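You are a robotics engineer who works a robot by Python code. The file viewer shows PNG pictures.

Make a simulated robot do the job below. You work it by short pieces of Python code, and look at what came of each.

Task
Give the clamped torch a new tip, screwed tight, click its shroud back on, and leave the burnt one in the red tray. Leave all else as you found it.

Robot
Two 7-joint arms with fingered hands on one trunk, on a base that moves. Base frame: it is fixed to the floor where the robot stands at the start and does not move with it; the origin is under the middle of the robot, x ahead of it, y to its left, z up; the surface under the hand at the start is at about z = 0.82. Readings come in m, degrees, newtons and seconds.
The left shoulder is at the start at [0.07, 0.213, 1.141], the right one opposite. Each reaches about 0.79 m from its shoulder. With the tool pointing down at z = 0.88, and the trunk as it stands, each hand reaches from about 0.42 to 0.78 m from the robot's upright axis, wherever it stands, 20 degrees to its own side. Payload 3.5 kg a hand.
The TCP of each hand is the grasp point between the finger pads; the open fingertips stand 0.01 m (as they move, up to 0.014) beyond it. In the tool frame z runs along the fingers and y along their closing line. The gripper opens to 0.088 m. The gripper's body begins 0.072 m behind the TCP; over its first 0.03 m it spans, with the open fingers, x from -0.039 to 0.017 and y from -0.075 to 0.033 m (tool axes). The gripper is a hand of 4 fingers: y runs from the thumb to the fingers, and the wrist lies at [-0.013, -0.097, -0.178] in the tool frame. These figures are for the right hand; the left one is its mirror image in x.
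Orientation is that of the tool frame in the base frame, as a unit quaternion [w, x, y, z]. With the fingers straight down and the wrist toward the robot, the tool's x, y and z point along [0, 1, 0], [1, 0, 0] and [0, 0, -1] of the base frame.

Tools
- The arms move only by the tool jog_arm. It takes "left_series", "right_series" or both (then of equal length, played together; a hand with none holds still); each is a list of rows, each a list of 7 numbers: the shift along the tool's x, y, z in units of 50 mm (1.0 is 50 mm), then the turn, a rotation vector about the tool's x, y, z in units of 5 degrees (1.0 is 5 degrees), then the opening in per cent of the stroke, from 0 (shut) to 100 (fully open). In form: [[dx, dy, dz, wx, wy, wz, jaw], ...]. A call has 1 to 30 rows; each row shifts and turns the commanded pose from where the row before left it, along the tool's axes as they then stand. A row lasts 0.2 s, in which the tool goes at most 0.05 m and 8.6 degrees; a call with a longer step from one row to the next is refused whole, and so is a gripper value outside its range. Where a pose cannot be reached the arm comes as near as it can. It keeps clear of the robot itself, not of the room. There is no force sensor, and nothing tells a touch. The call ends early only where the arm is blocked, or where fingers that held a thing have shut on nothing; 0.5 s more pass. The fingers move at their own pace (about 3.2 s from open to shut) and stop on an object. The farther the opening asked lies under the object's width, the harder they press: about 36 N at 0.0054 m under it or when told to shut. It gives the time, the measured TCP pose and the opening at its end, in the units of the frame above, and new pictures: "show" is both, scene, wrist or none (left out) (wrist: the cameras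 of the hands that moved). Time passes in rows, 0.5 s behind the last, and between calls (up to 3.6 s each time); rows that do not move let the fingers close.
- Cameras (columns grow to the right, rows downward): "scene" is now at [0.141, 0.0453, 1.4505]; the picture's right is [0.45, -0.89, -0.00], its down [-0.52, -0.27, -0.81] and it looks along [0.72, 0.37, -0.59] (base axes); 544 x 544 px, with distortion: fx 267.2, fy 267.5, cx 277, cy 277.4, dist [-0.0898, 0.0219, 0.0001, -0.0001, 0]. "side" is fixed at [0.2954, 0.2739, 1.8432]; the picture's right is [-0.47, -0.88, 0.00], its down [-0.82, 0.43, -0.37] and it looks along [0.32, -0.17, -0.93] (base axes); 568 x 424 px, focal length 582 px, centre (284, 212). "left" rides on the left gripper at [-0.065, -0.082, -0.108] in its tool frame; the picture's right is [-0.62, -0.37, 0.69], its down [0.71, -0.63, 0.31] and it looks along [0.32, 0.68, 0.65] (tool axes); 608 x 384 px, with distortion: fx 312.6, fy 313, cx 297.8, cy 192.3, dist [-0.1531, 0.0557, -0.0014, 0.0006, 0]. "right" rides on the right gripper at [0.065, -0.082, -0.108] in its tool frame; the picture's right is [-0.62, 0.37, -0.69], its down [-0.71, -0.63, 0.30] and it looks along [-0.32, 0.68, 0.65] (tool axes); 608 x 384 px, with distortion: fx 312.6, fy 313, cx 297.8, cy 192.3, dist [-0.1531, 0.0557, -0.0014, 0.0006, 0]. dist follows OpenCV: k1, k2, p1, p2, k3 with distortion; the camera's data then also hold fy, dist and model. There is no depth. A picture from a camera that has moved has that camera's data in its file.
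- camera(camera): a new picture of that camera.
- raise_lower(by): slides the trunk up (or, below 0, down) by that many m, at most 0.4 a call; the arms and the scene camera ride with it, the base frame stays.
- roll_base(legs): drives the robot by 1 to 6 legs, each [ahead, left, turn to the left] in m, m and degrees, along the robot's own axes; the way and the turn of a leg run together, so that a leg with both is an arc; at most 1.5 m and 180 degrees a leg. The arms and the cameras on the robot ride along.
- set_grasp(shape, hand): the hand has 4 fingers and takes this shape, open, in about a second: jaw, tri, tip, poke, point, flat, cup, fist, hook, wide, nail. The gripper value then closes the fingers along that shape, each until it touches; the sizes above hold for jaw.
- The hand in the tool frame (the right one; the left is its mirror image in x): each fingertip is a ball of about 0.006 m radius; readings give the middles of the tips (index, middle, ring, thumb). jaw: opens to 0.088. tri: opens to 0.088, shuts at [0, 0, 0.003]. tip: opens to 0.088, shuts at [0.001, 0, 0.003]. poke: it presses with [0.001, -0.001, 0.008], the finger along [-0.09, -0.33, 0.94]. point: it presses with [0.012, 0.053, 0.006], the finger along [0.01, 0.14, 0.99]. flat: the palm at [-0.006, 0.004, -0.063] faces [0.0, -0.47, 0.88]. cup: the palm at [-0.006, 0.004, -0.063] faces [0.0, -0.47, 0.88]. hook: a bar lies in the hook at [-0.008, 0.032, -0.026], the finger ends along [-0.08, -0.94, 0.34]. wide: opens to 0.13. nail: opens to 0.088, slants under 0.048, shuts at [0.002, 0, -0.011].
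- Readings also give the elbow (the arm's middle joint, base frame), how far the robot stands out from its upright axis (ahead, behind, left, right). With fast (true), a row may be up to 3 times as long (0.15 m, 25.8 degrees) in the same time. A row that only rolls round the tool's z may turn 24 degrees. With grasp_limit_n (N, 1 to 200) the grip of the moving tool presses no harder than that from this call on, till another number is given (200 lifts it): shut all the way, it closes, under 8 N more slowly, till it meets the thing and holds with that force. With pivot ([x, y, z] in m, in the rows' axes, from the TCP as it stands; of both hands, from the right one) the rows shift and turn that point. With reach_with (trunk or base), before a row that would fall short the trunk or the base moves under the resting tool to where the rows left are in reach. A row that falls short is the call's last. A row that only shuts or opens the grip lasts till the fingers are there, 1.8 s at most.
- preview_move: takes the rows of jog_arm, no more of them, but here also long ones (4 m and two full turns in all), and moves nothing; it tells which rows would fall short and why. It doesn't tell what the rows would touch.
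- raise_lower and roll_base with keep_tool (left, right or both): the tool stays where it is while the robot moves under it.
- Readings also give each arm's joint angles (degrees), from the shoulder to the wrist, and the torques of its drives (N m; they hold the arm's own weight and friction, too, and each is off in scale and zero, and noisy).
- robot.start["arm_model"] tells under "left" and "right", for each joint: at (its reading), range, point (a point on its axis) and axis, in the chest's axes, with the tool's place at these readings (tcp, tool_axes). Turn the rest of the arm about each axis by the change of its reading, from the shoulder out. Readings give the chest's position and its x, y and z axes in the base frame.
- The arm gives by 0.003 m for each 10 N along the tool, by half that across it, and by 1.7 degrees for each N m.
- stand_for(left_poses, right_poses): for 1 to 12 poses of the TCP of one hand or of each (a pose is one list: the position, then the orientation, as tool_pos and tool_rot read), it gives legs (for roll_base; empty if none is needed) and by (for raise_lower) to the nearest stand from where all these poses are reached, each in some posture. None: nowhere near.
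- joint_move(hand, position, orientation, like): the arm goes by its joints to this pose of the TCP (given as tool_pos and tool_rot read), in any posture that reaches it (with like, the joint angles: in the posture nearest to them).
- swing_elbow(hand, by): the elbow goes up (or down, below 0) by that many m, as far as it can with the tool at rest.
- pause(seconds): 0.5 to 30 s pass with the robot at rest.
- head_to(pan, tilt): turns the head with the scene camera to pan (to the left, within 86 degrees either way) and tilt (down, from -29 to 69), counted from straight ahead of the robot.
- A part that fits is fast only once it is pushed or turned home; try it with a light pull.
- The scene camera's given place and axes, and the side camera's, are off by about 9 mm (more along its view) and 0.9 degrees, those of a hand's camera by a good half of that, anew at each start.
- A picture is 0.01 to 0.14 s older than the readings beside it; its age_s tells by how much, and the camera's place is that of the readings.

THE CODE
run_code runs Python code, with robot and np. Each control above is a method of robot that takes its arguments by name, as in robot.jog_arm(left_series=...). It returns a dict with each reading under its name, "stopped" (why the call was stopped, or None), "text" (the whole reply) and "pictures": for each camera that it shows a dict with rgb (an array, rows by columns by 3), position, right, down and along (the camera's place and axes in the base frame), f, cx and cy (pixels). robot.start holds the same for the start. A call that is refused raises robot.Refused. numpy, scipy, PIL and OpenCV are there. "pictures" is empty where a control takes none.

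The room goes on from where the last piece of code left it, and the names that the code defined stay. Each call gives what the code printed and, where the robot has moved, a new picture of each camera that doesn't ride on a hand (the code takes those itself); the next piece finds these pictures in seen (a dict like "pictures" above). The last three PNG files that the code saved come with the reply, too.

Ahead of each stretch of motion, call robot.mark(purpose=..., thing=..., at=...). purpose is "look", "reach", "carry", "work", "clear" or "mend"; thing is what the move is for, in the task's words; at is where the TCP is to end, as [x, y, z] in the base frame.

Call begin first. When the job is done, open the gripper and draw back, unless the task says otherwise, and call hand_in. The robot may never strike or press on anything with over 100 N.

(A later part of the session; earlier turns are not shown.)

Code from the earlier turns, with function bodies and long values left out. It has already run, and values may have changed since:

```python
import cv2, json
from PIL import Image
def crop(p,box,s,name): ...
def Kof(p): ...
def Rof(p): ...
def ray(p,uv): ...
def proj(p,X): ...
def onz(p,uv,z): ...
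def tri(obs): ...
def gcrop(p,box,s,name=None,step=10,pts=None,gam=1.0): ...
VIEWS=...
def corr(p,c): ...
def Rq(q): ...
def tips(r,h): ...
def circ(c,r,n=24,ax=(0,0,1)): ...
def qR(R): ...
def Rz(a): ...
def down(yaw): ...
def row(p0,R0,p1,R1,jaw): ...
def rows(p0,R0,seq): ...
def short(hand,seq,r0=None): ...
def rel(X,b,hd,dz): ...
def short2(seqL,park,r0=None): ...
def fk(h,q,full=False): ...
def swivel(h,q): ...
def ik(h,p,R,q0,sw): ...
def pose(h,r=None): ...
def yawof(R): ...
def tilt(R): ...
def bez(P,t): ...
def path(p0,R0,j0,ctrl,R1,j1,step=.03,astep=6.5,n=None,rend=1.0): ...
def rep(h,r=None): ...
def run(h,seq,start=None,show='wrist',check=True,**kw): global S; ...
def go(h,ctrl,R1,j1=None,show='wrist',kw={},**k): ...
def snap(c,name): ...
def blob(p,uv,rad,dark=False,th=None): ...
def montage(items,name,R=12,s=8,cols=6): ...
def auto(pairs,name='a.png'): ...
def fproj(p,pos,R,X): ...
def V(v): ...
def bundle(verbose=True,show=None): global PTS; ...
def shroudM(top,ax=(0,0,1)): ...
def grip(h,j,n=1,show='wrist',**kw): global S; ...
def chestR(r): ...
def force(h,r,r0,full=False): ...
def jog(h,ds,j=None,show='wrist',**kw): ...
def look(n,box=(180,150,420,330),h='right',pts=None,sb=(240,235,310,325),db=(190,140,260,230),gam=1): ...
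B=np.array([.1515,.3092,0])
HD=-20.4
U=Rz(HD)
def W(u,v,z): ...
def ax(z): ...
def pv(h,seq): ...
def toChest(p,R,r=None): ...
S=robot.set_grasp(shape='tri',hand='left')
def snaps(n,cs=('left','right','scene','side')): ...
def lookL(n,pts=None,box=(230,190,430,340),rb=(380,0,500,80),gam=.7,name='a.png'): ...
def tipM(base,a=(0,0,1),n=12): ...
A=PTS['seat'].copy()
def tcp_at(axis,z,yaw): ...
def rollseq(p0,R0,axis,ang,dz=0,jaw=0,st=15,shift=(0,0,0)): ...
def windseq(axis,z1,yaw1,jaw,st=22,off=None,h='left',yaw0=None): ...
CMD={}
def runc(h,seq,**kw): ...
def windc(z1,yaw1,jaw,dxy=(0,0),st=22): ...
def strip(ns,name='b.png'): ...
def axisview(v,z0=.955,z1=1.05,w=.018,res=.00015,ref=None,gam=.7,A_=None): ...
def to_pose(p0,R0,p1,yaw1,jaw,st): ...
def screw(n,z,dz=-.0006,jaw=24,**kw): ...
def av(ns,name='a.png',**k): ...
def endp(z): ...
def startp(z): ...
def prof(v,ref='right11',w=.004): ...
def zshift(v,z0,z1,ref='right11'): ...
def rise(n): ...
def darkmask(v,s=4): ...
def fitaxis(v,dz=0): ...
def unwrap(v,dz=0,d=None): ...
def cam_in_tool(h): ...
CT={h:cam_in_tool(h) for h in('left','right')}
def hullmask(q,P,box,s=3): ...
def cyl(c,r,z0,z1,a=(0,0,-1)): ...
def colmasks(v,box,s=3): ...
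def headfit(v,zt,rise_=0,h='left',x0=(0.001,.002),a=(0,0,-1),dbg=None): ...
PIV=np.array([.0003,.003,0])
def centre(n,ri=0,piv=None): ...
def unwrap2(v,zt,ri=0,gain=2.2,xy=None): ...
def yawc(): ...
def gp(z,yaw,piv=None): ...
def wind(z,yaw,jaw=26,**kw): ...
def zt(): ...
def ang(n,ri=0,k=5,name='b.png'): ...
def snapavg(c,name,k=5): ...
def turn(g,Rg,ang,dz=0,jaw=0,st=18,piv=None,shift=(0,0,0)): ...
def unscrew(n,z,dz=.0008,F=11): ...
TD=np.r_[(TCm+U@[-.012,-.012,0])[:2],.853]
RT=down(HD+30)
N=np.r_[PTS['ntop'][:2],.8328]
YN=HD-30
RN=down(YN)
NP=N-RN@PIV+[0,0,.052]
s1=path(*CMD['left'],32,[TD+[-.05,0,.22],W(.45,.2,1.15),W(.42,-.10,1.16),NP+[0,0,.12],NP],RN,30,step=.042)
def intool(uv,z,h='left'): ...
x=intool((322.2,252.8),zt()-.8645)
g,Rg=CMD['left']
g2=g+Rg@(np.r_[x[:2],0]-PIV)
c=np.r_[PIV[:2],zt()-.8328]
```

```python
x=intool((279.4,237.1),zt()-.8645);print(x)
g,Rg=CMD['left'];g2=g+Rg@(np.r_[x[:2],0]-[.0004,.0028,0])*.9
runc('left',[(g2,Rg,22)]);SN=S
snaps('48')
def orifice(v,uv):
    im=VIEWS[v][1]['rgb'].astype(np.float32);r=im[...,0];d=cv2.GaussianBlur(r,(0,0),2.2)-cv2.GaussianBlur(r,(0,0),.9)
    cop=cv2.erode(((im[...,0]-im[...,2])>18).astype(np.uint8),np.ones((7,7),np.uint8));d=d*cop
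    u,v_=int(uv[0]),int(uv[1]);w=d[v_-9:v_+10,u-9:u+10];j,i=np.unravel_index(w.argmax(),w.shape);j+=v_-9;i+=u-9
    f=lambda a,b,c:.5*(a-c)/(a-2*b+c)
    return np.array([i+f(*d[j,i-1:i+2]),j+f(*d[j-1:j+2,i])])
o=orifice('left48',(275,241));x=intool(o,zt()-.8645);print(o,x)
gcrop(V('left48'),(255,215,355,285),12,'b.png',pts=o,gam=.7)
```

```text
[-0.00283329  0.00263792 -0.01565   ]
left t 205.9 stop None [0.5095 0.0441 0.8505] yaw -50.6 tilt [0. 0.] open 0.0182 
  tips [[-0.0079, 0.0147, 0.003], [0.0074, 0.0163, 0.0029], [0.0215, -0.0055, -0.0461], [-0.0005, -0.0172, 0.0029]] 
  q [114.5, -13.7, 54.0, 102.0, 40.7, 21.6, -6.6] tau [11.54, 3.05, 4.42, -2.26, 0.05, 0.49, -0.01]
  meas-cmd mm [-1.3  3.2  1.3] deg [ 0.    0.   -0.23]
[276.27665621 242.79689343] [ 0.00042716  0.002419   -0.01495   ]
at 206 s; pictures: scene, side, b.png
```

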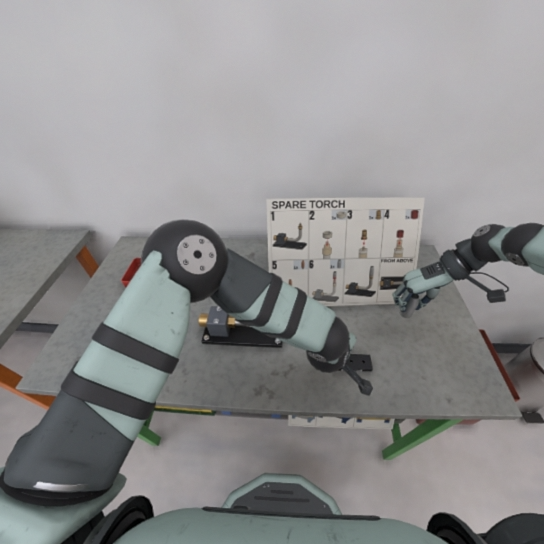

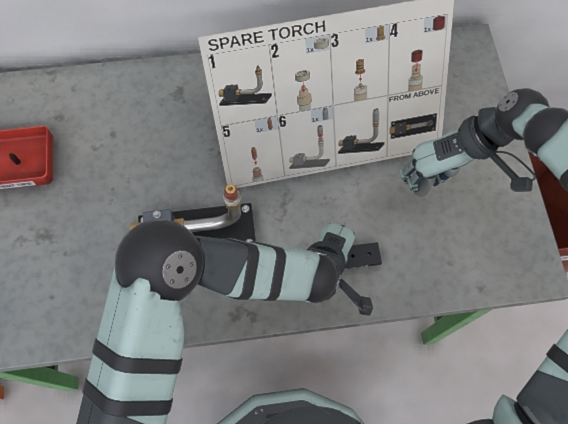

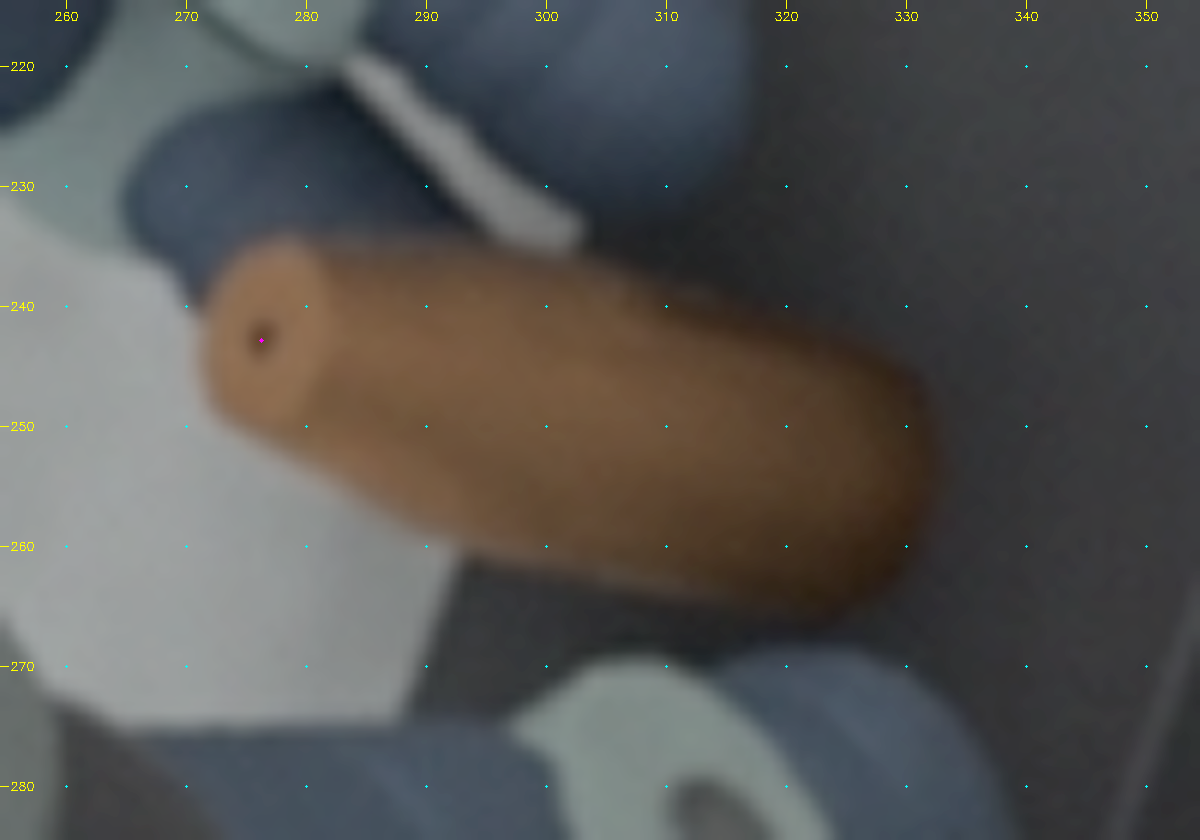

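```python
runc('left',[(*CMD['left'],0)]*2,grasp_limit_n=7.5);snaps('49');print(force('left',S,SN))
o=orifice('left49',(275,241));x=intool(o,zt()-.8645);print(o,x)
lookL('49',tipM(N),rb=(190,60,310,140))
gcrop(V('left49'),(255,215,355,285),12,'b.png',pts=proj(CT['left'],tipM(np.array([.00043,.00242,.0167]),(0,0,-1),24)),gam=.7)
```

```text
left t 207.6 stop None [0.5099 0.0441 0.8504] yaw -50.6 tilt [ 0.04 -0.11] open 0.0042 
  tips [[-0.008, 0.0068, 0.0047], [0.0066, 0.0091, 0.0039], [0.021, -0.0058, -0.0507], [-0.0006, -0.0076, 0.0018]] 
  q [114.5, -13.7, 53.9, 102.0, 40.7, 21.7, -6.6] tau [11.48, 2.67, 4.42, -1.75, -0.16, 0.29, -0.03]
  meas-cmd mm [-0.9  3.2  1.2] deg [-0.11 -0.04 -0.23]
[ 1.16 -0.31  0.11]
[277.10594632 245.96196232] [ 0.00065544  0.00077546 -0.015     ]
at 208 s; pictures: scene, side, a.png, b.png
```

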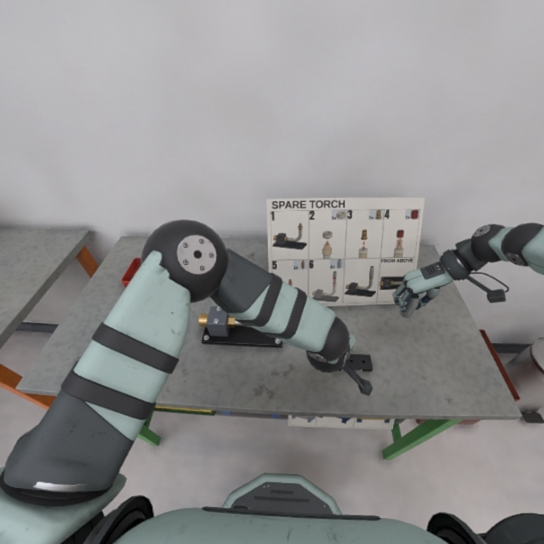

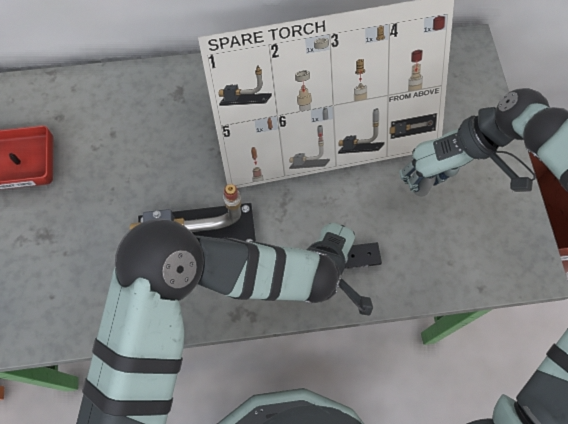

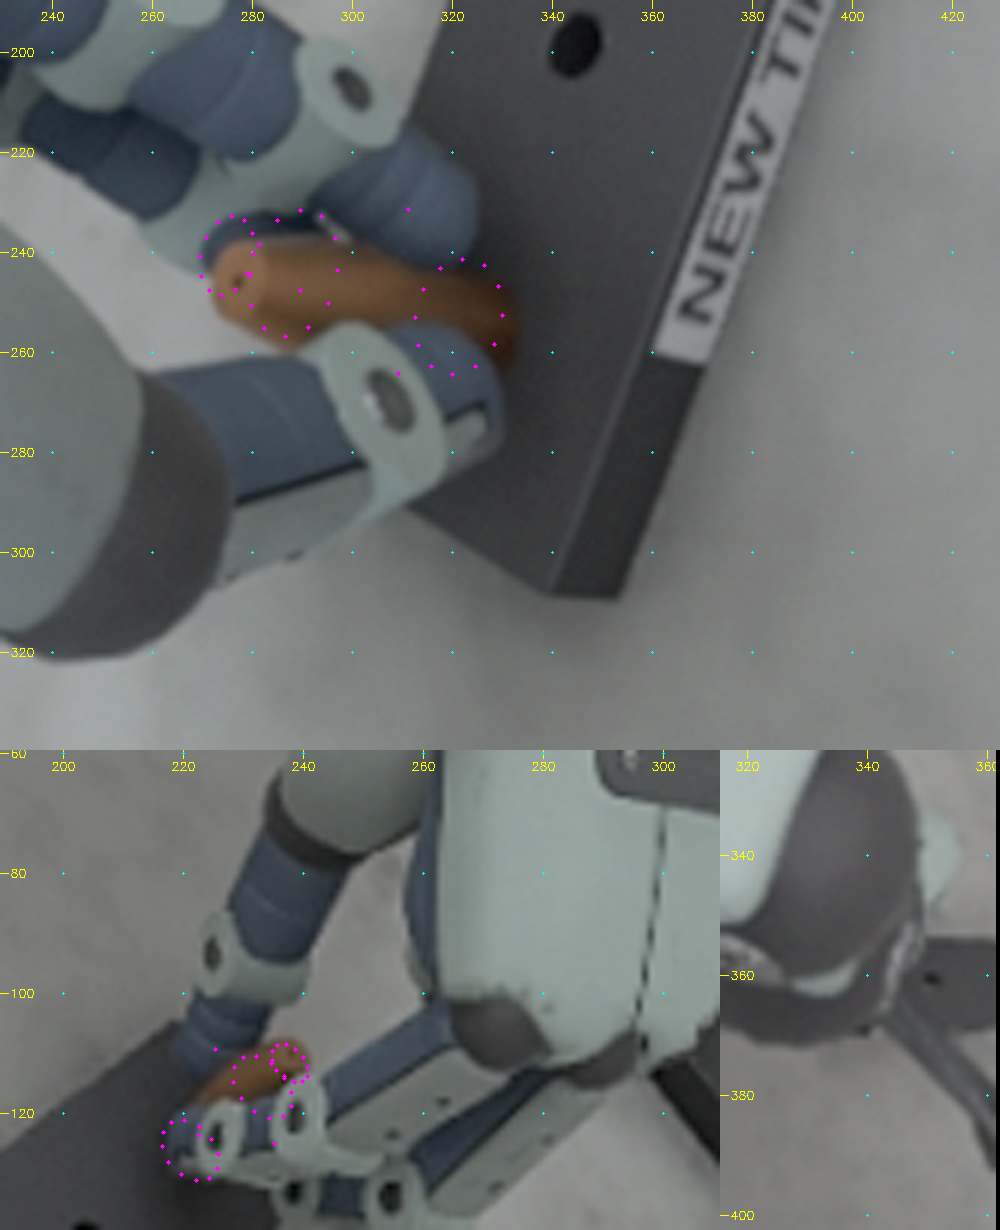

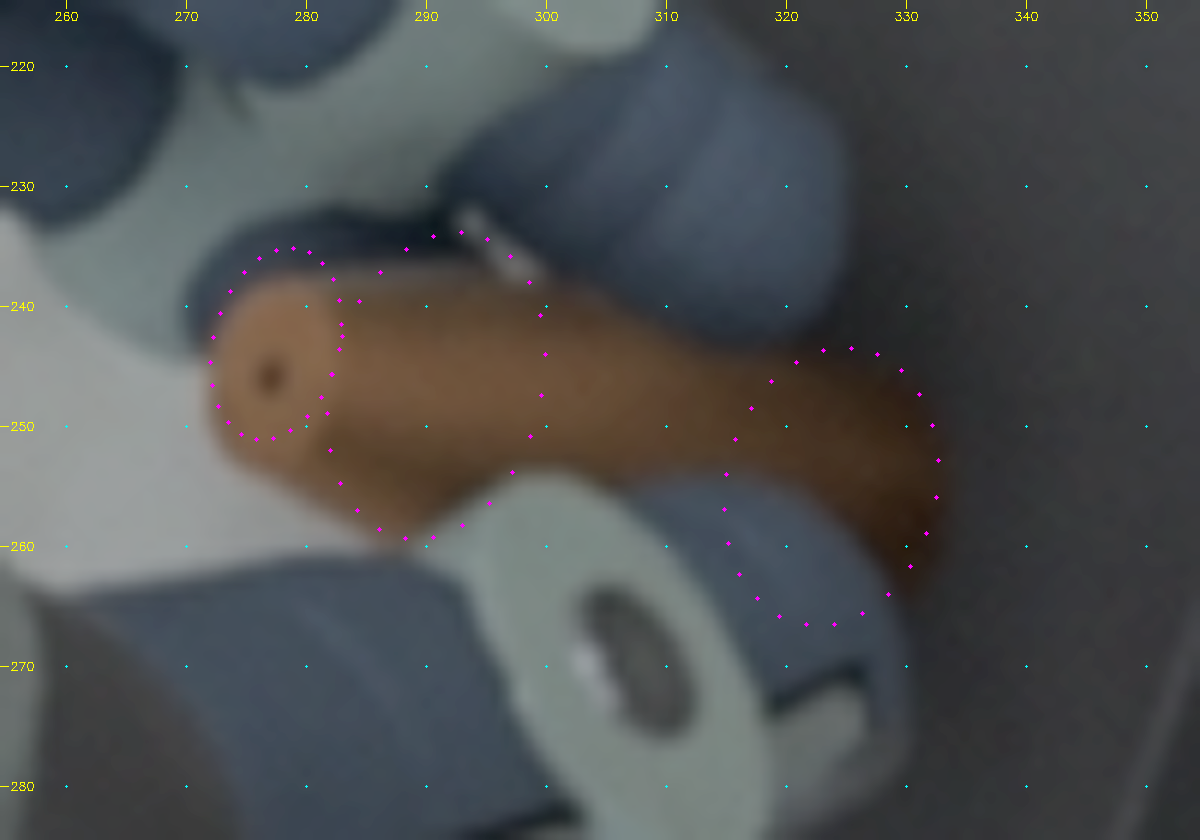

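```python
YI=HD+35;RI=down(YI);PI_=np.array([.6465,.1695,1.046])
robot.mark(purpose='carry',thing='new tip',at=[.6465,.1695,1.03])
g,Rg=CMD['left']
runc('left',[(g+[0,0,d],Rg,0) for d in (.003,.008,.015,.028)]);snaps('50')
o=orifice('left50',(277,246));print(o)
lookL('50',rb=(190,60,310,140),name='b.png')
assert np.linalg.norm(o-[277,246])<6
s1=path(*CMD['left'],0,[g+[0,0,.2],PI_+[-.02,-.02,.09],PI_+[0,0,.035],PI_],RI,0,step=.032)
print(np.array([np.r_[np.linalg.norm((p_-A)[:2]),p_[2]] for p_,_,_ in s1]).round(3).tolist())
runc('left',s1);SI=S;snaps('51');snapavg('right','right51');snapavg('scene','scene51')
o=orifice('left51',o);print(o)
lookL('51');av(['43','51'],'c.png',w=.025,z0=.975,z1=1.07)
```

```text
left t 208.9 stop None [0.5088 0.0456 0.8781] yaw -50.6 tilt [0. 0.] open 0.0039 
  tips [[-0.008, 0.0068, 0.0047], [0.0077, 0.0094, 0.0033], [0.0205, -0.0046, -0.0547], [0.0004, -0.009, 0.002]] 
  q [118.6, -12.1, 56.7, 103.9, 42.3, 18.6, -5.5] tau [11.83, 3.28, 4.42, -2.78, 0.01, 0.42, -0.04]
  meas-cmd mm [-2.   4.7  0.9] deg [ 0.    0.   -0.23]
[276.72941163 245.67299014]
[[0.19, 0.892], [0.188, 0.911], [0.183, 0.933], [0.176, 0.958], [0.165, 0.984], [0.151, 1.009], [0.132, 1.033], [0.111, 1.054], [0.087, 1.071], [0.061, 1.083], [0.036, 1.085], [0.015, 1.076], [0.005, 1.06], [0.003, 1.046]]
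left t 212.2 stop None [0.646  0.1727 1.046 ] yaw 14.4 tilt [ 0.09 -0.07] open 0.0038 
  tips [[-0.008, 0.0068, 0.0047], [0.0077, 0.0094, 0.0033], [0.0205, -0.0046, -0.0547], [0.0004, -0.009, 0.002]] 
  q [141.8, -6.7, 52.0, 94.0, 69.5, -19.5, 32.8] tau [11.05, 4.72, 2.11, -4.38, 0.5, 0.38, -0.07]
  meas-cmd mm [-0.5  3.2  0. ] deg [-0.07 -0.09 -0.22]
[276.78997371 245.34466383]
at 212 s; pictures: scene, side, b.png, a.png, c.png
```

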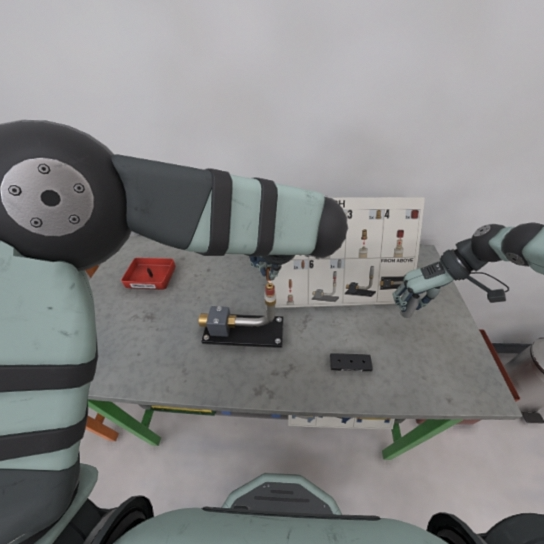

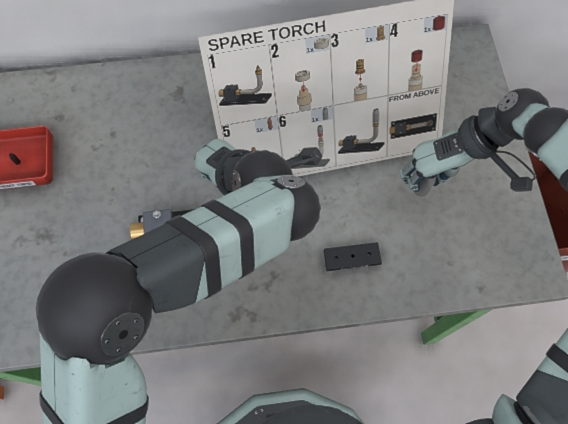

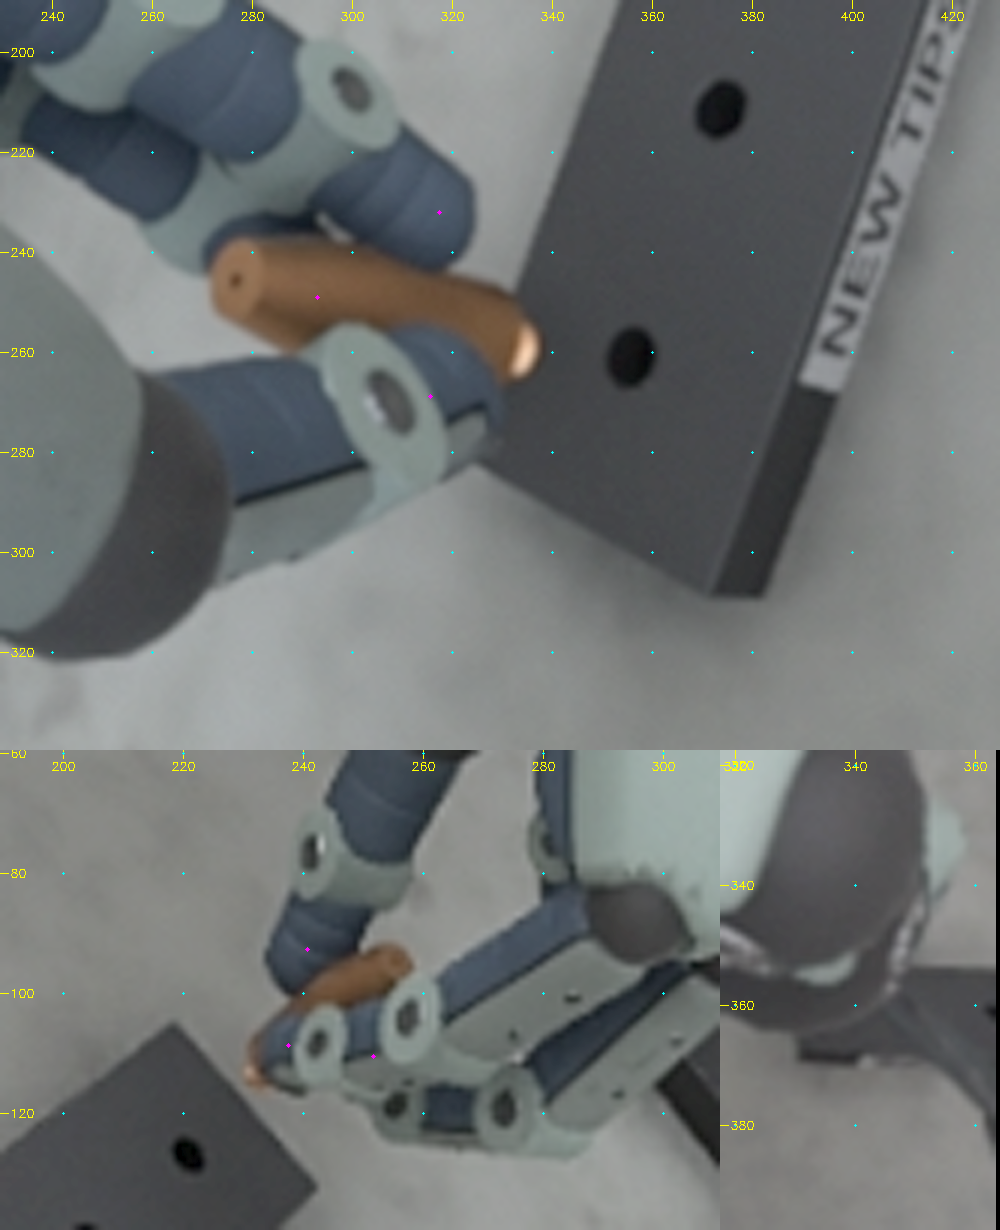

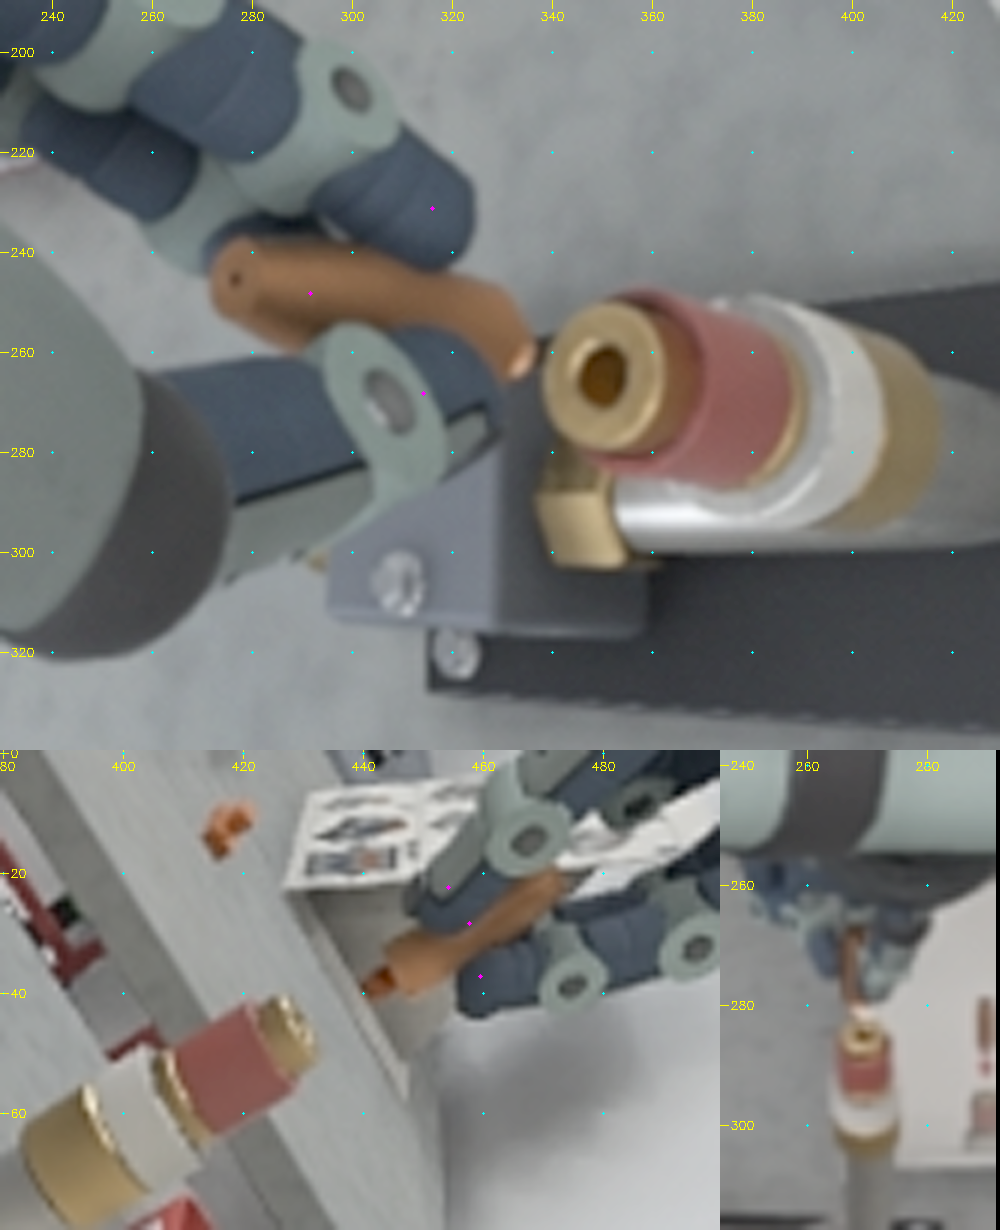

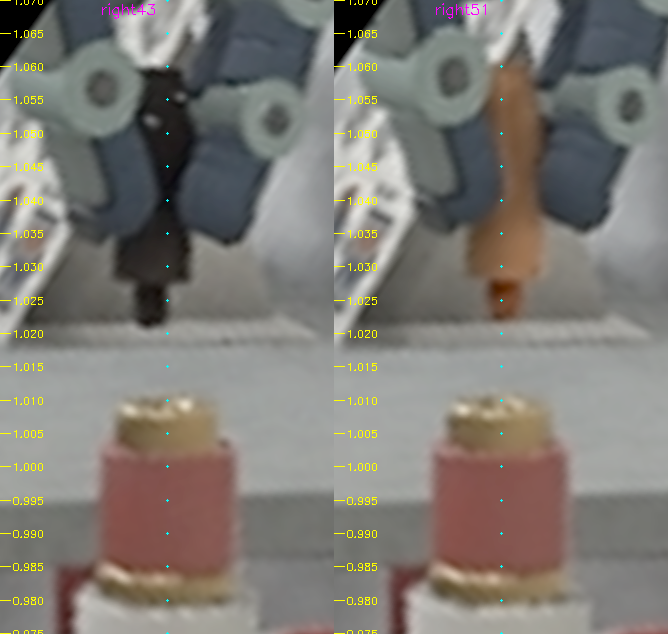

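```python
def hole(v,uv): return blob(VIEWS[v][1],uv,9,dark=True)
h_=hole('left51',(350.3,265));zh=zt()-1.0097
Hh=intool(h_,zh);St=intool((334.2,259.2),zh-.0123);Tp=intool(o,zh-.0506)
print(h_,'hole',(Hh*1e3).round(2),'stud',(St*1e3).round(2),'top',(Tp*1e3).round(2))
a_=(Tp-St)/np.linalg.norm(Tp-St);print(np.degrees(a_[:2]))
d=A-V('right51')['position'];e=np.array([d[1],-d[0],0]);e/=np.linalg.norm(e);print('lateral pred',(RI@(St-Hh))@e*1e3,(RI@(Tp-Hh))@e*1e3)
Mn=np.vstack([circ(St,.0024,16,a_),tipM(St+.0066*a_,a_,20)])
Image.fromarray(np.vstack([gcrop(V('left'+n),(265,228,375,283),12,pts=proj(CT['left'],Mn),gam=.7) for n in('50','51')])).save('a.png')
av(['43','51'],'c.png',w=.015,z0=.998,z1=1.066,res=.00007)
Wn=(Mn-Hh)@RI.T+A
a=gcrop(V('scene51'),(255,262,285,297),20,pts=proj(V('scene51'),np.vstack([Wn,circ(A,.0075)])));b=gcrop(V('scene51'),(255,262,285,297),20)
Image.fromarray(np.hstack([a,b])).save('b.png')
```

```text
[350.3791331  264.86167347] hole [-0.3  -1.11 36.  ] stud [ 0.05  0.72 23.7 ] top [  0.98   1.52 -14.6 ]
[1.39139912 1.19531148]
lateral pred 1.0012494572488124 0.8740405132842637
at 212 s; pictures: a.png, c.png, b.png
```

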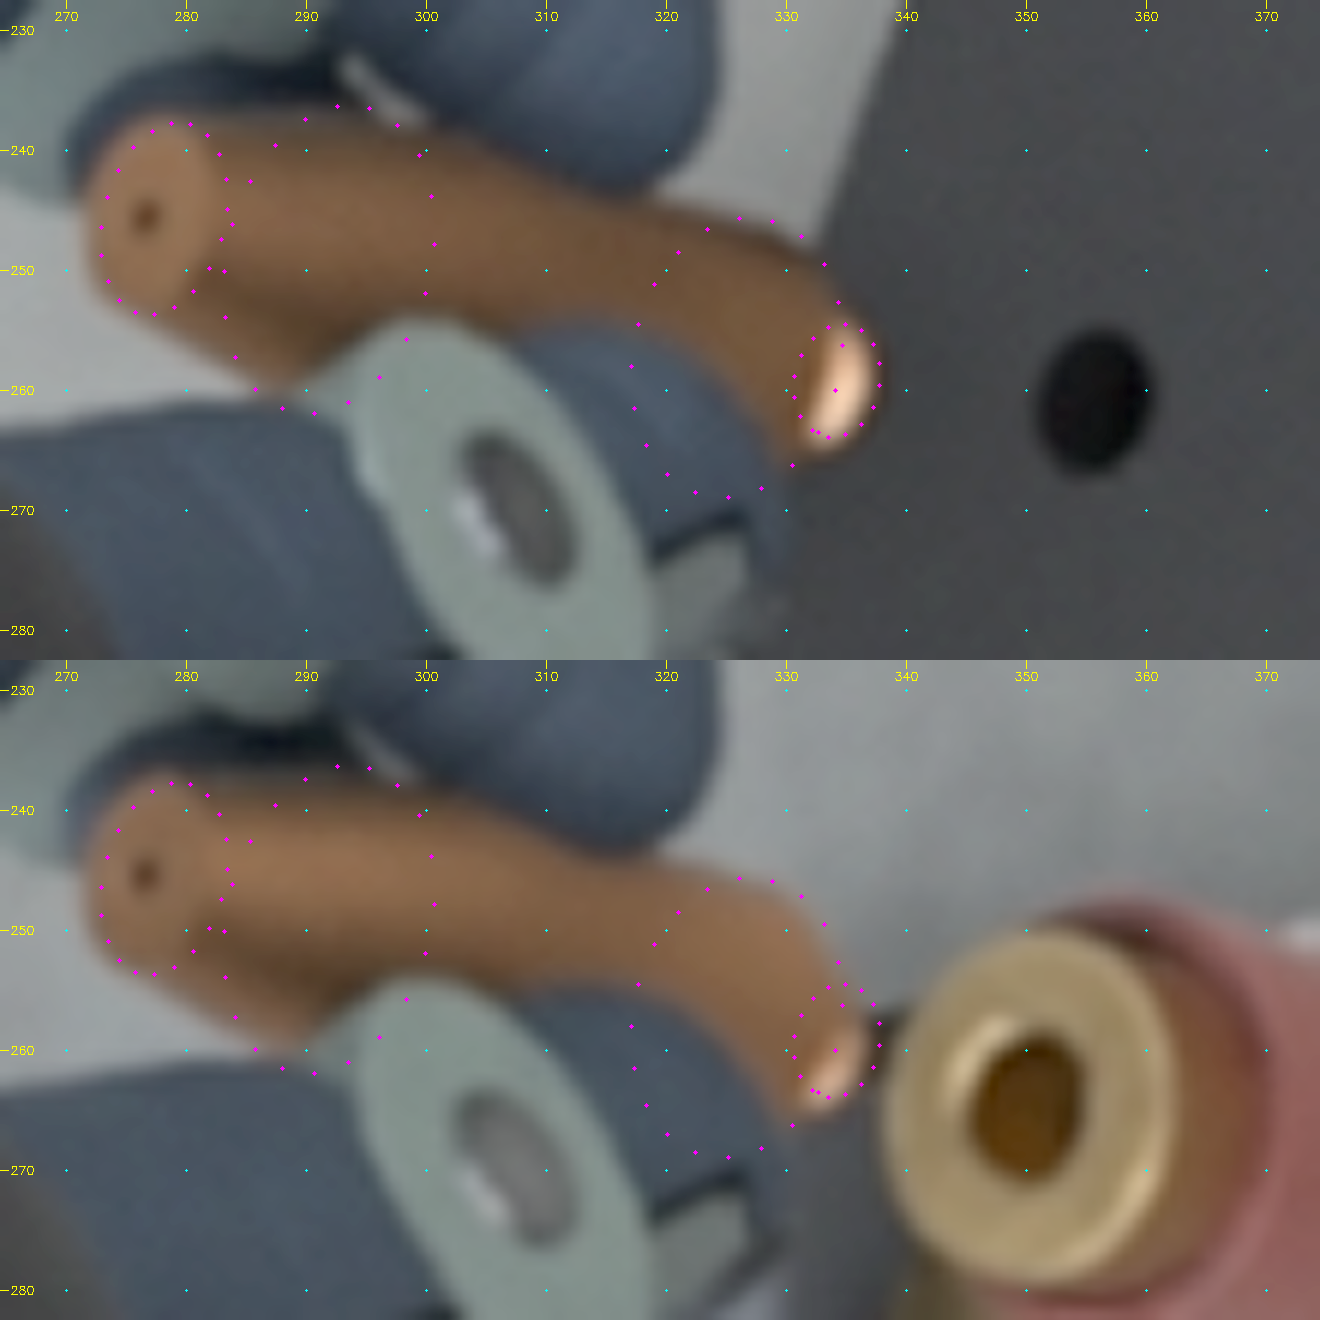

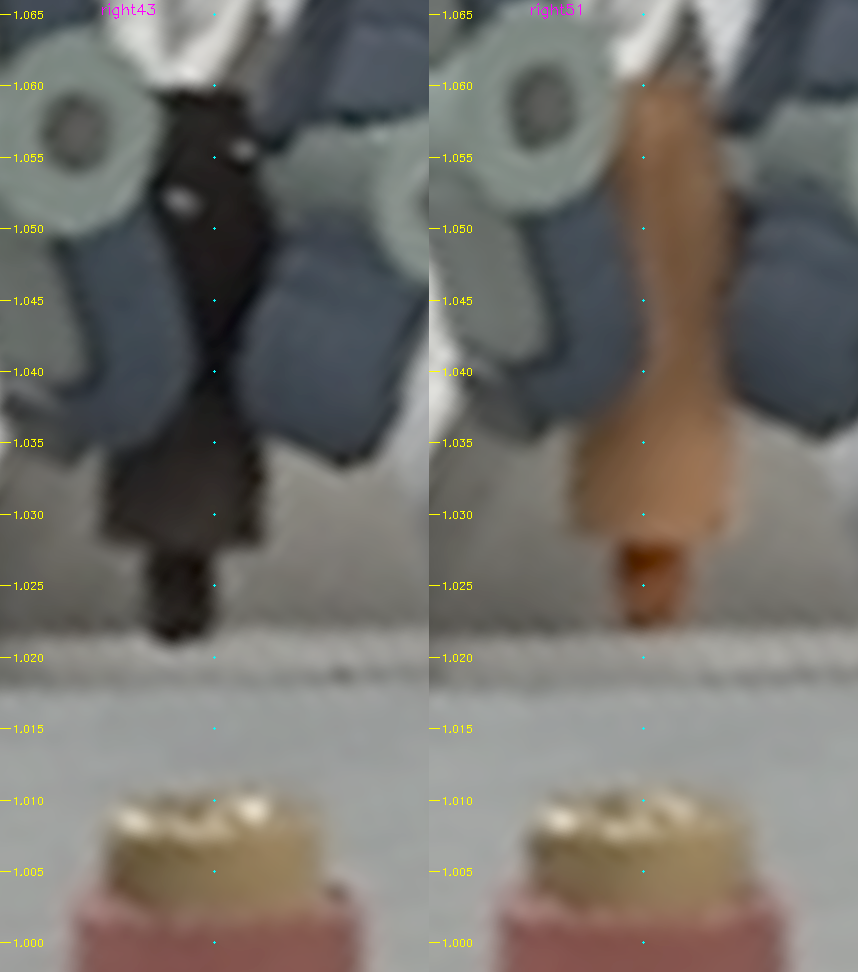

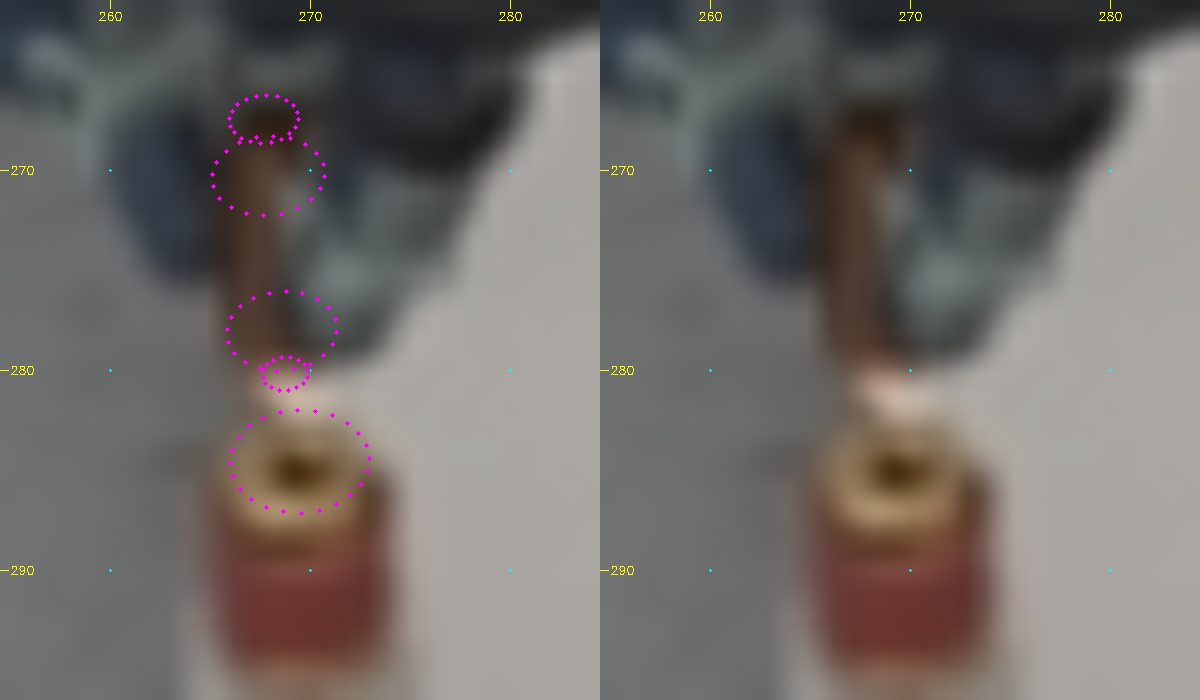

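```python
g,Rg=CMD['left'];g2=g+Rg@np.r_[(Hh-St)[:2],0]
runc('left',[(g2+[0,0,-.004],Rg,0),(g2+[0,0,-.008],Rg,0),(g2+[0,0,-.0102],Rg,0)]);SI=S
snaps('52');snapavg('right','right52');o=orifice('left52',o);print(o,'axis',headfit('left52',zt()),'ref51',headfit('left51',zh+1.0097))
gcrop(V('left52'),(265,228,375,283),12,'a.png',pts=proj(CT['left'],np.vstack([circ(St+[0,0,.0021],.0075,24),circ(St+[0,0,.0021],.0033,12)])),gam=.7)
av(['51','52'],'c.png',w=.015,z0=.998,z1=1.066,res=.00007)
```

```text
left t 213.0 stop None [0.6443 0.1709 1.0373] yaw 14.2 tilt [ 0.09 -0.07] open 0.0038 
  tips [[-0.008, 0.0068, 0.0047], [0.0077, 0.0094, 0.0033], [0.0205, -0.0046, -0.0547], [-0.0012, -0.0089, 0.002]] 
  q [140.9, -7.3, 52.1, 94.6, 69.1, -18.5, 34.1] tau [10.97, 4.3, 2.14, -4.36, 0.52, 0.53, -0.08]
  meas-cmd mm [-0.5  2.2  1.5] deg [-0.07 -0.09 -0.38]
[277.15453979 245.2894218 ] axis [1.56 3.05] ref51 [0.49 0.08]
at 213 s; pictures: scene, side, a.png, c.png
```

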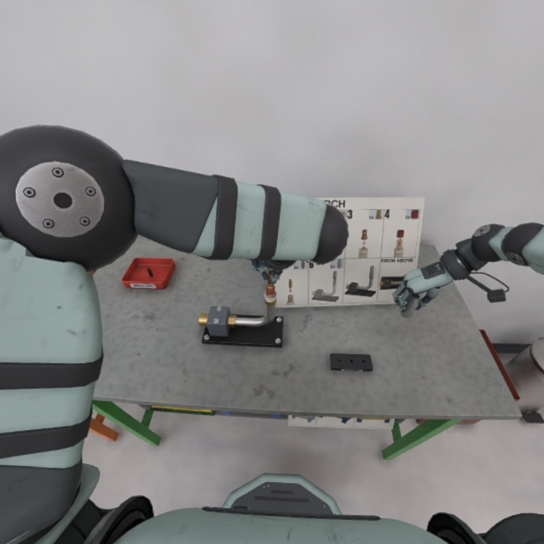

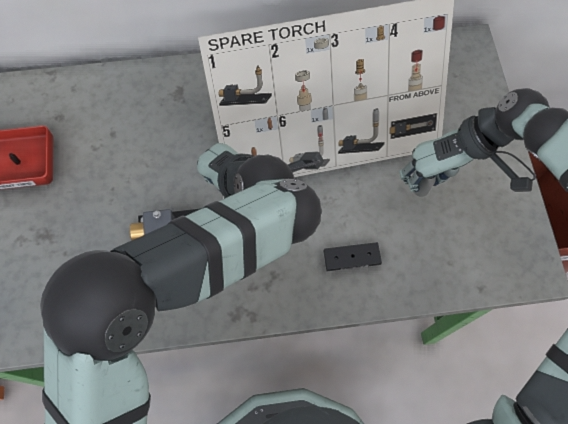

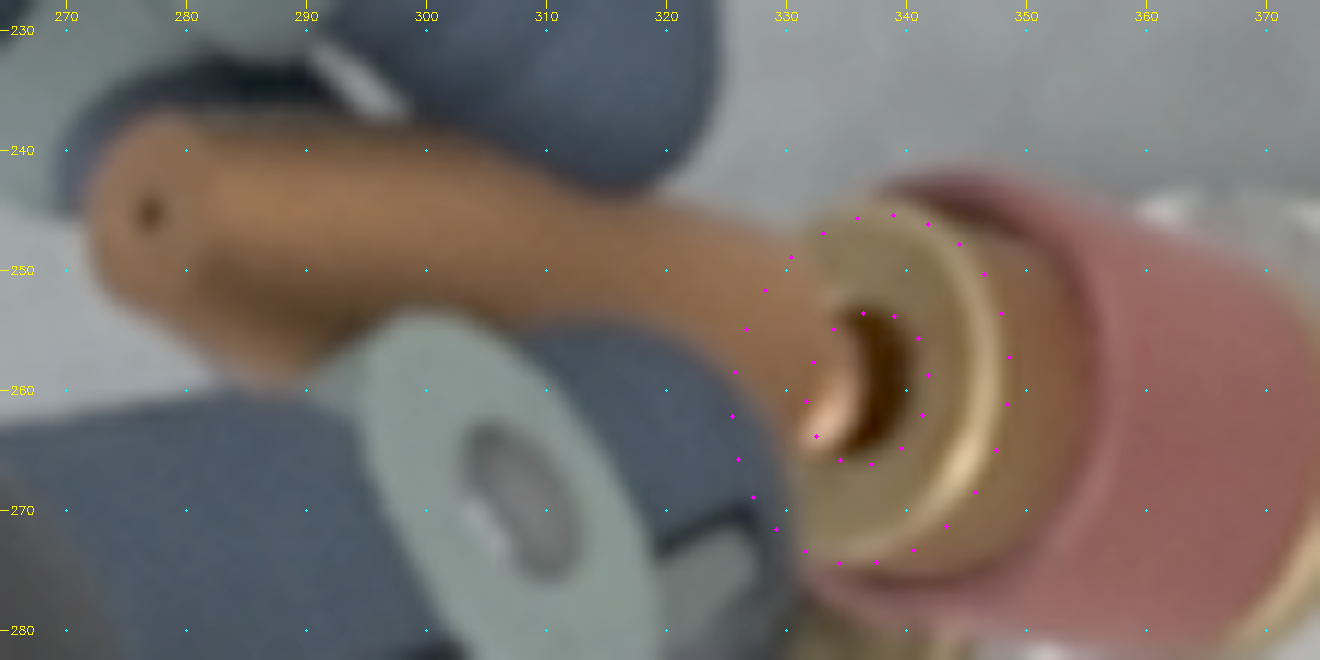

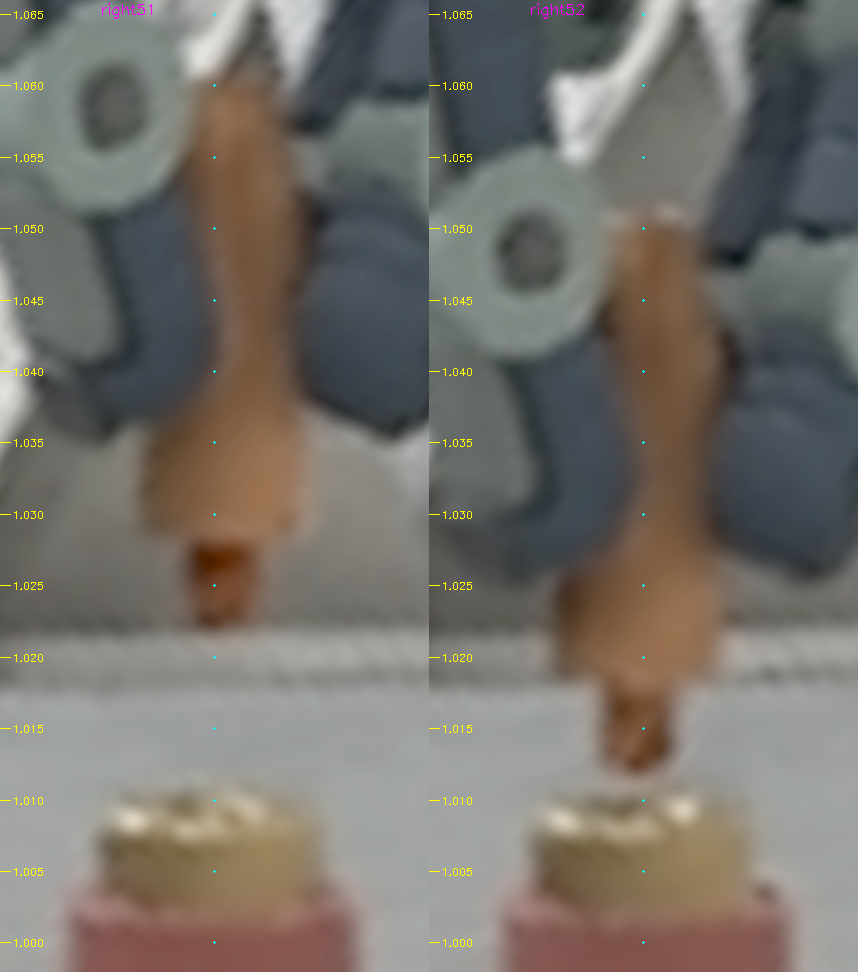

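```python
g,Rg=CMD['left'];g2=g+Rg@[.0001,.0003,0]
runc('left',[(g2+[0,0,-d],Rg,0) for d in (.0015,.003,.0042,.0052)])
print(force('left',S,SI));snaps('53');snapavg('right','right53');o=orifice('left53',o);print(o,'axis',headfit('left53',zt()))
gcrop(V('left53'),(265,228,375,283),12,'a.png',gam=.7)
av(['41','52','53'],'c.png',w=.015,z0=.998,z1=1.066,res=.00007)
```

```text
left t 214.3 stop None [0.6444 0.1719 1.0315] yaw 14.2 tilt [0. 0.] open 0.0036 
  tips [[-0.008, 0.0068, 0.0047], [0.008, 0.0094, 0.0032], [0.0204, -0.0032, -0.055], [-0.0012, -0.0083, 0.002]] 
  q [140.4, -7.3, 51.9, 95.1, 68.9, -17.8, 34.7] tau [12.45, 4.88, 3.07, -3.85, 0.57, 0.35, -0.01]
  meas-cmd mm [-0.7  3.   0.9] deg [ 0.    0.   -0.38]
[ 2.79 -0.37 -2.89]
[276.97677012 245.05483973] axis [0.87 2.21]
at 214 s; pictures: scene, side, a.png, c.png
```

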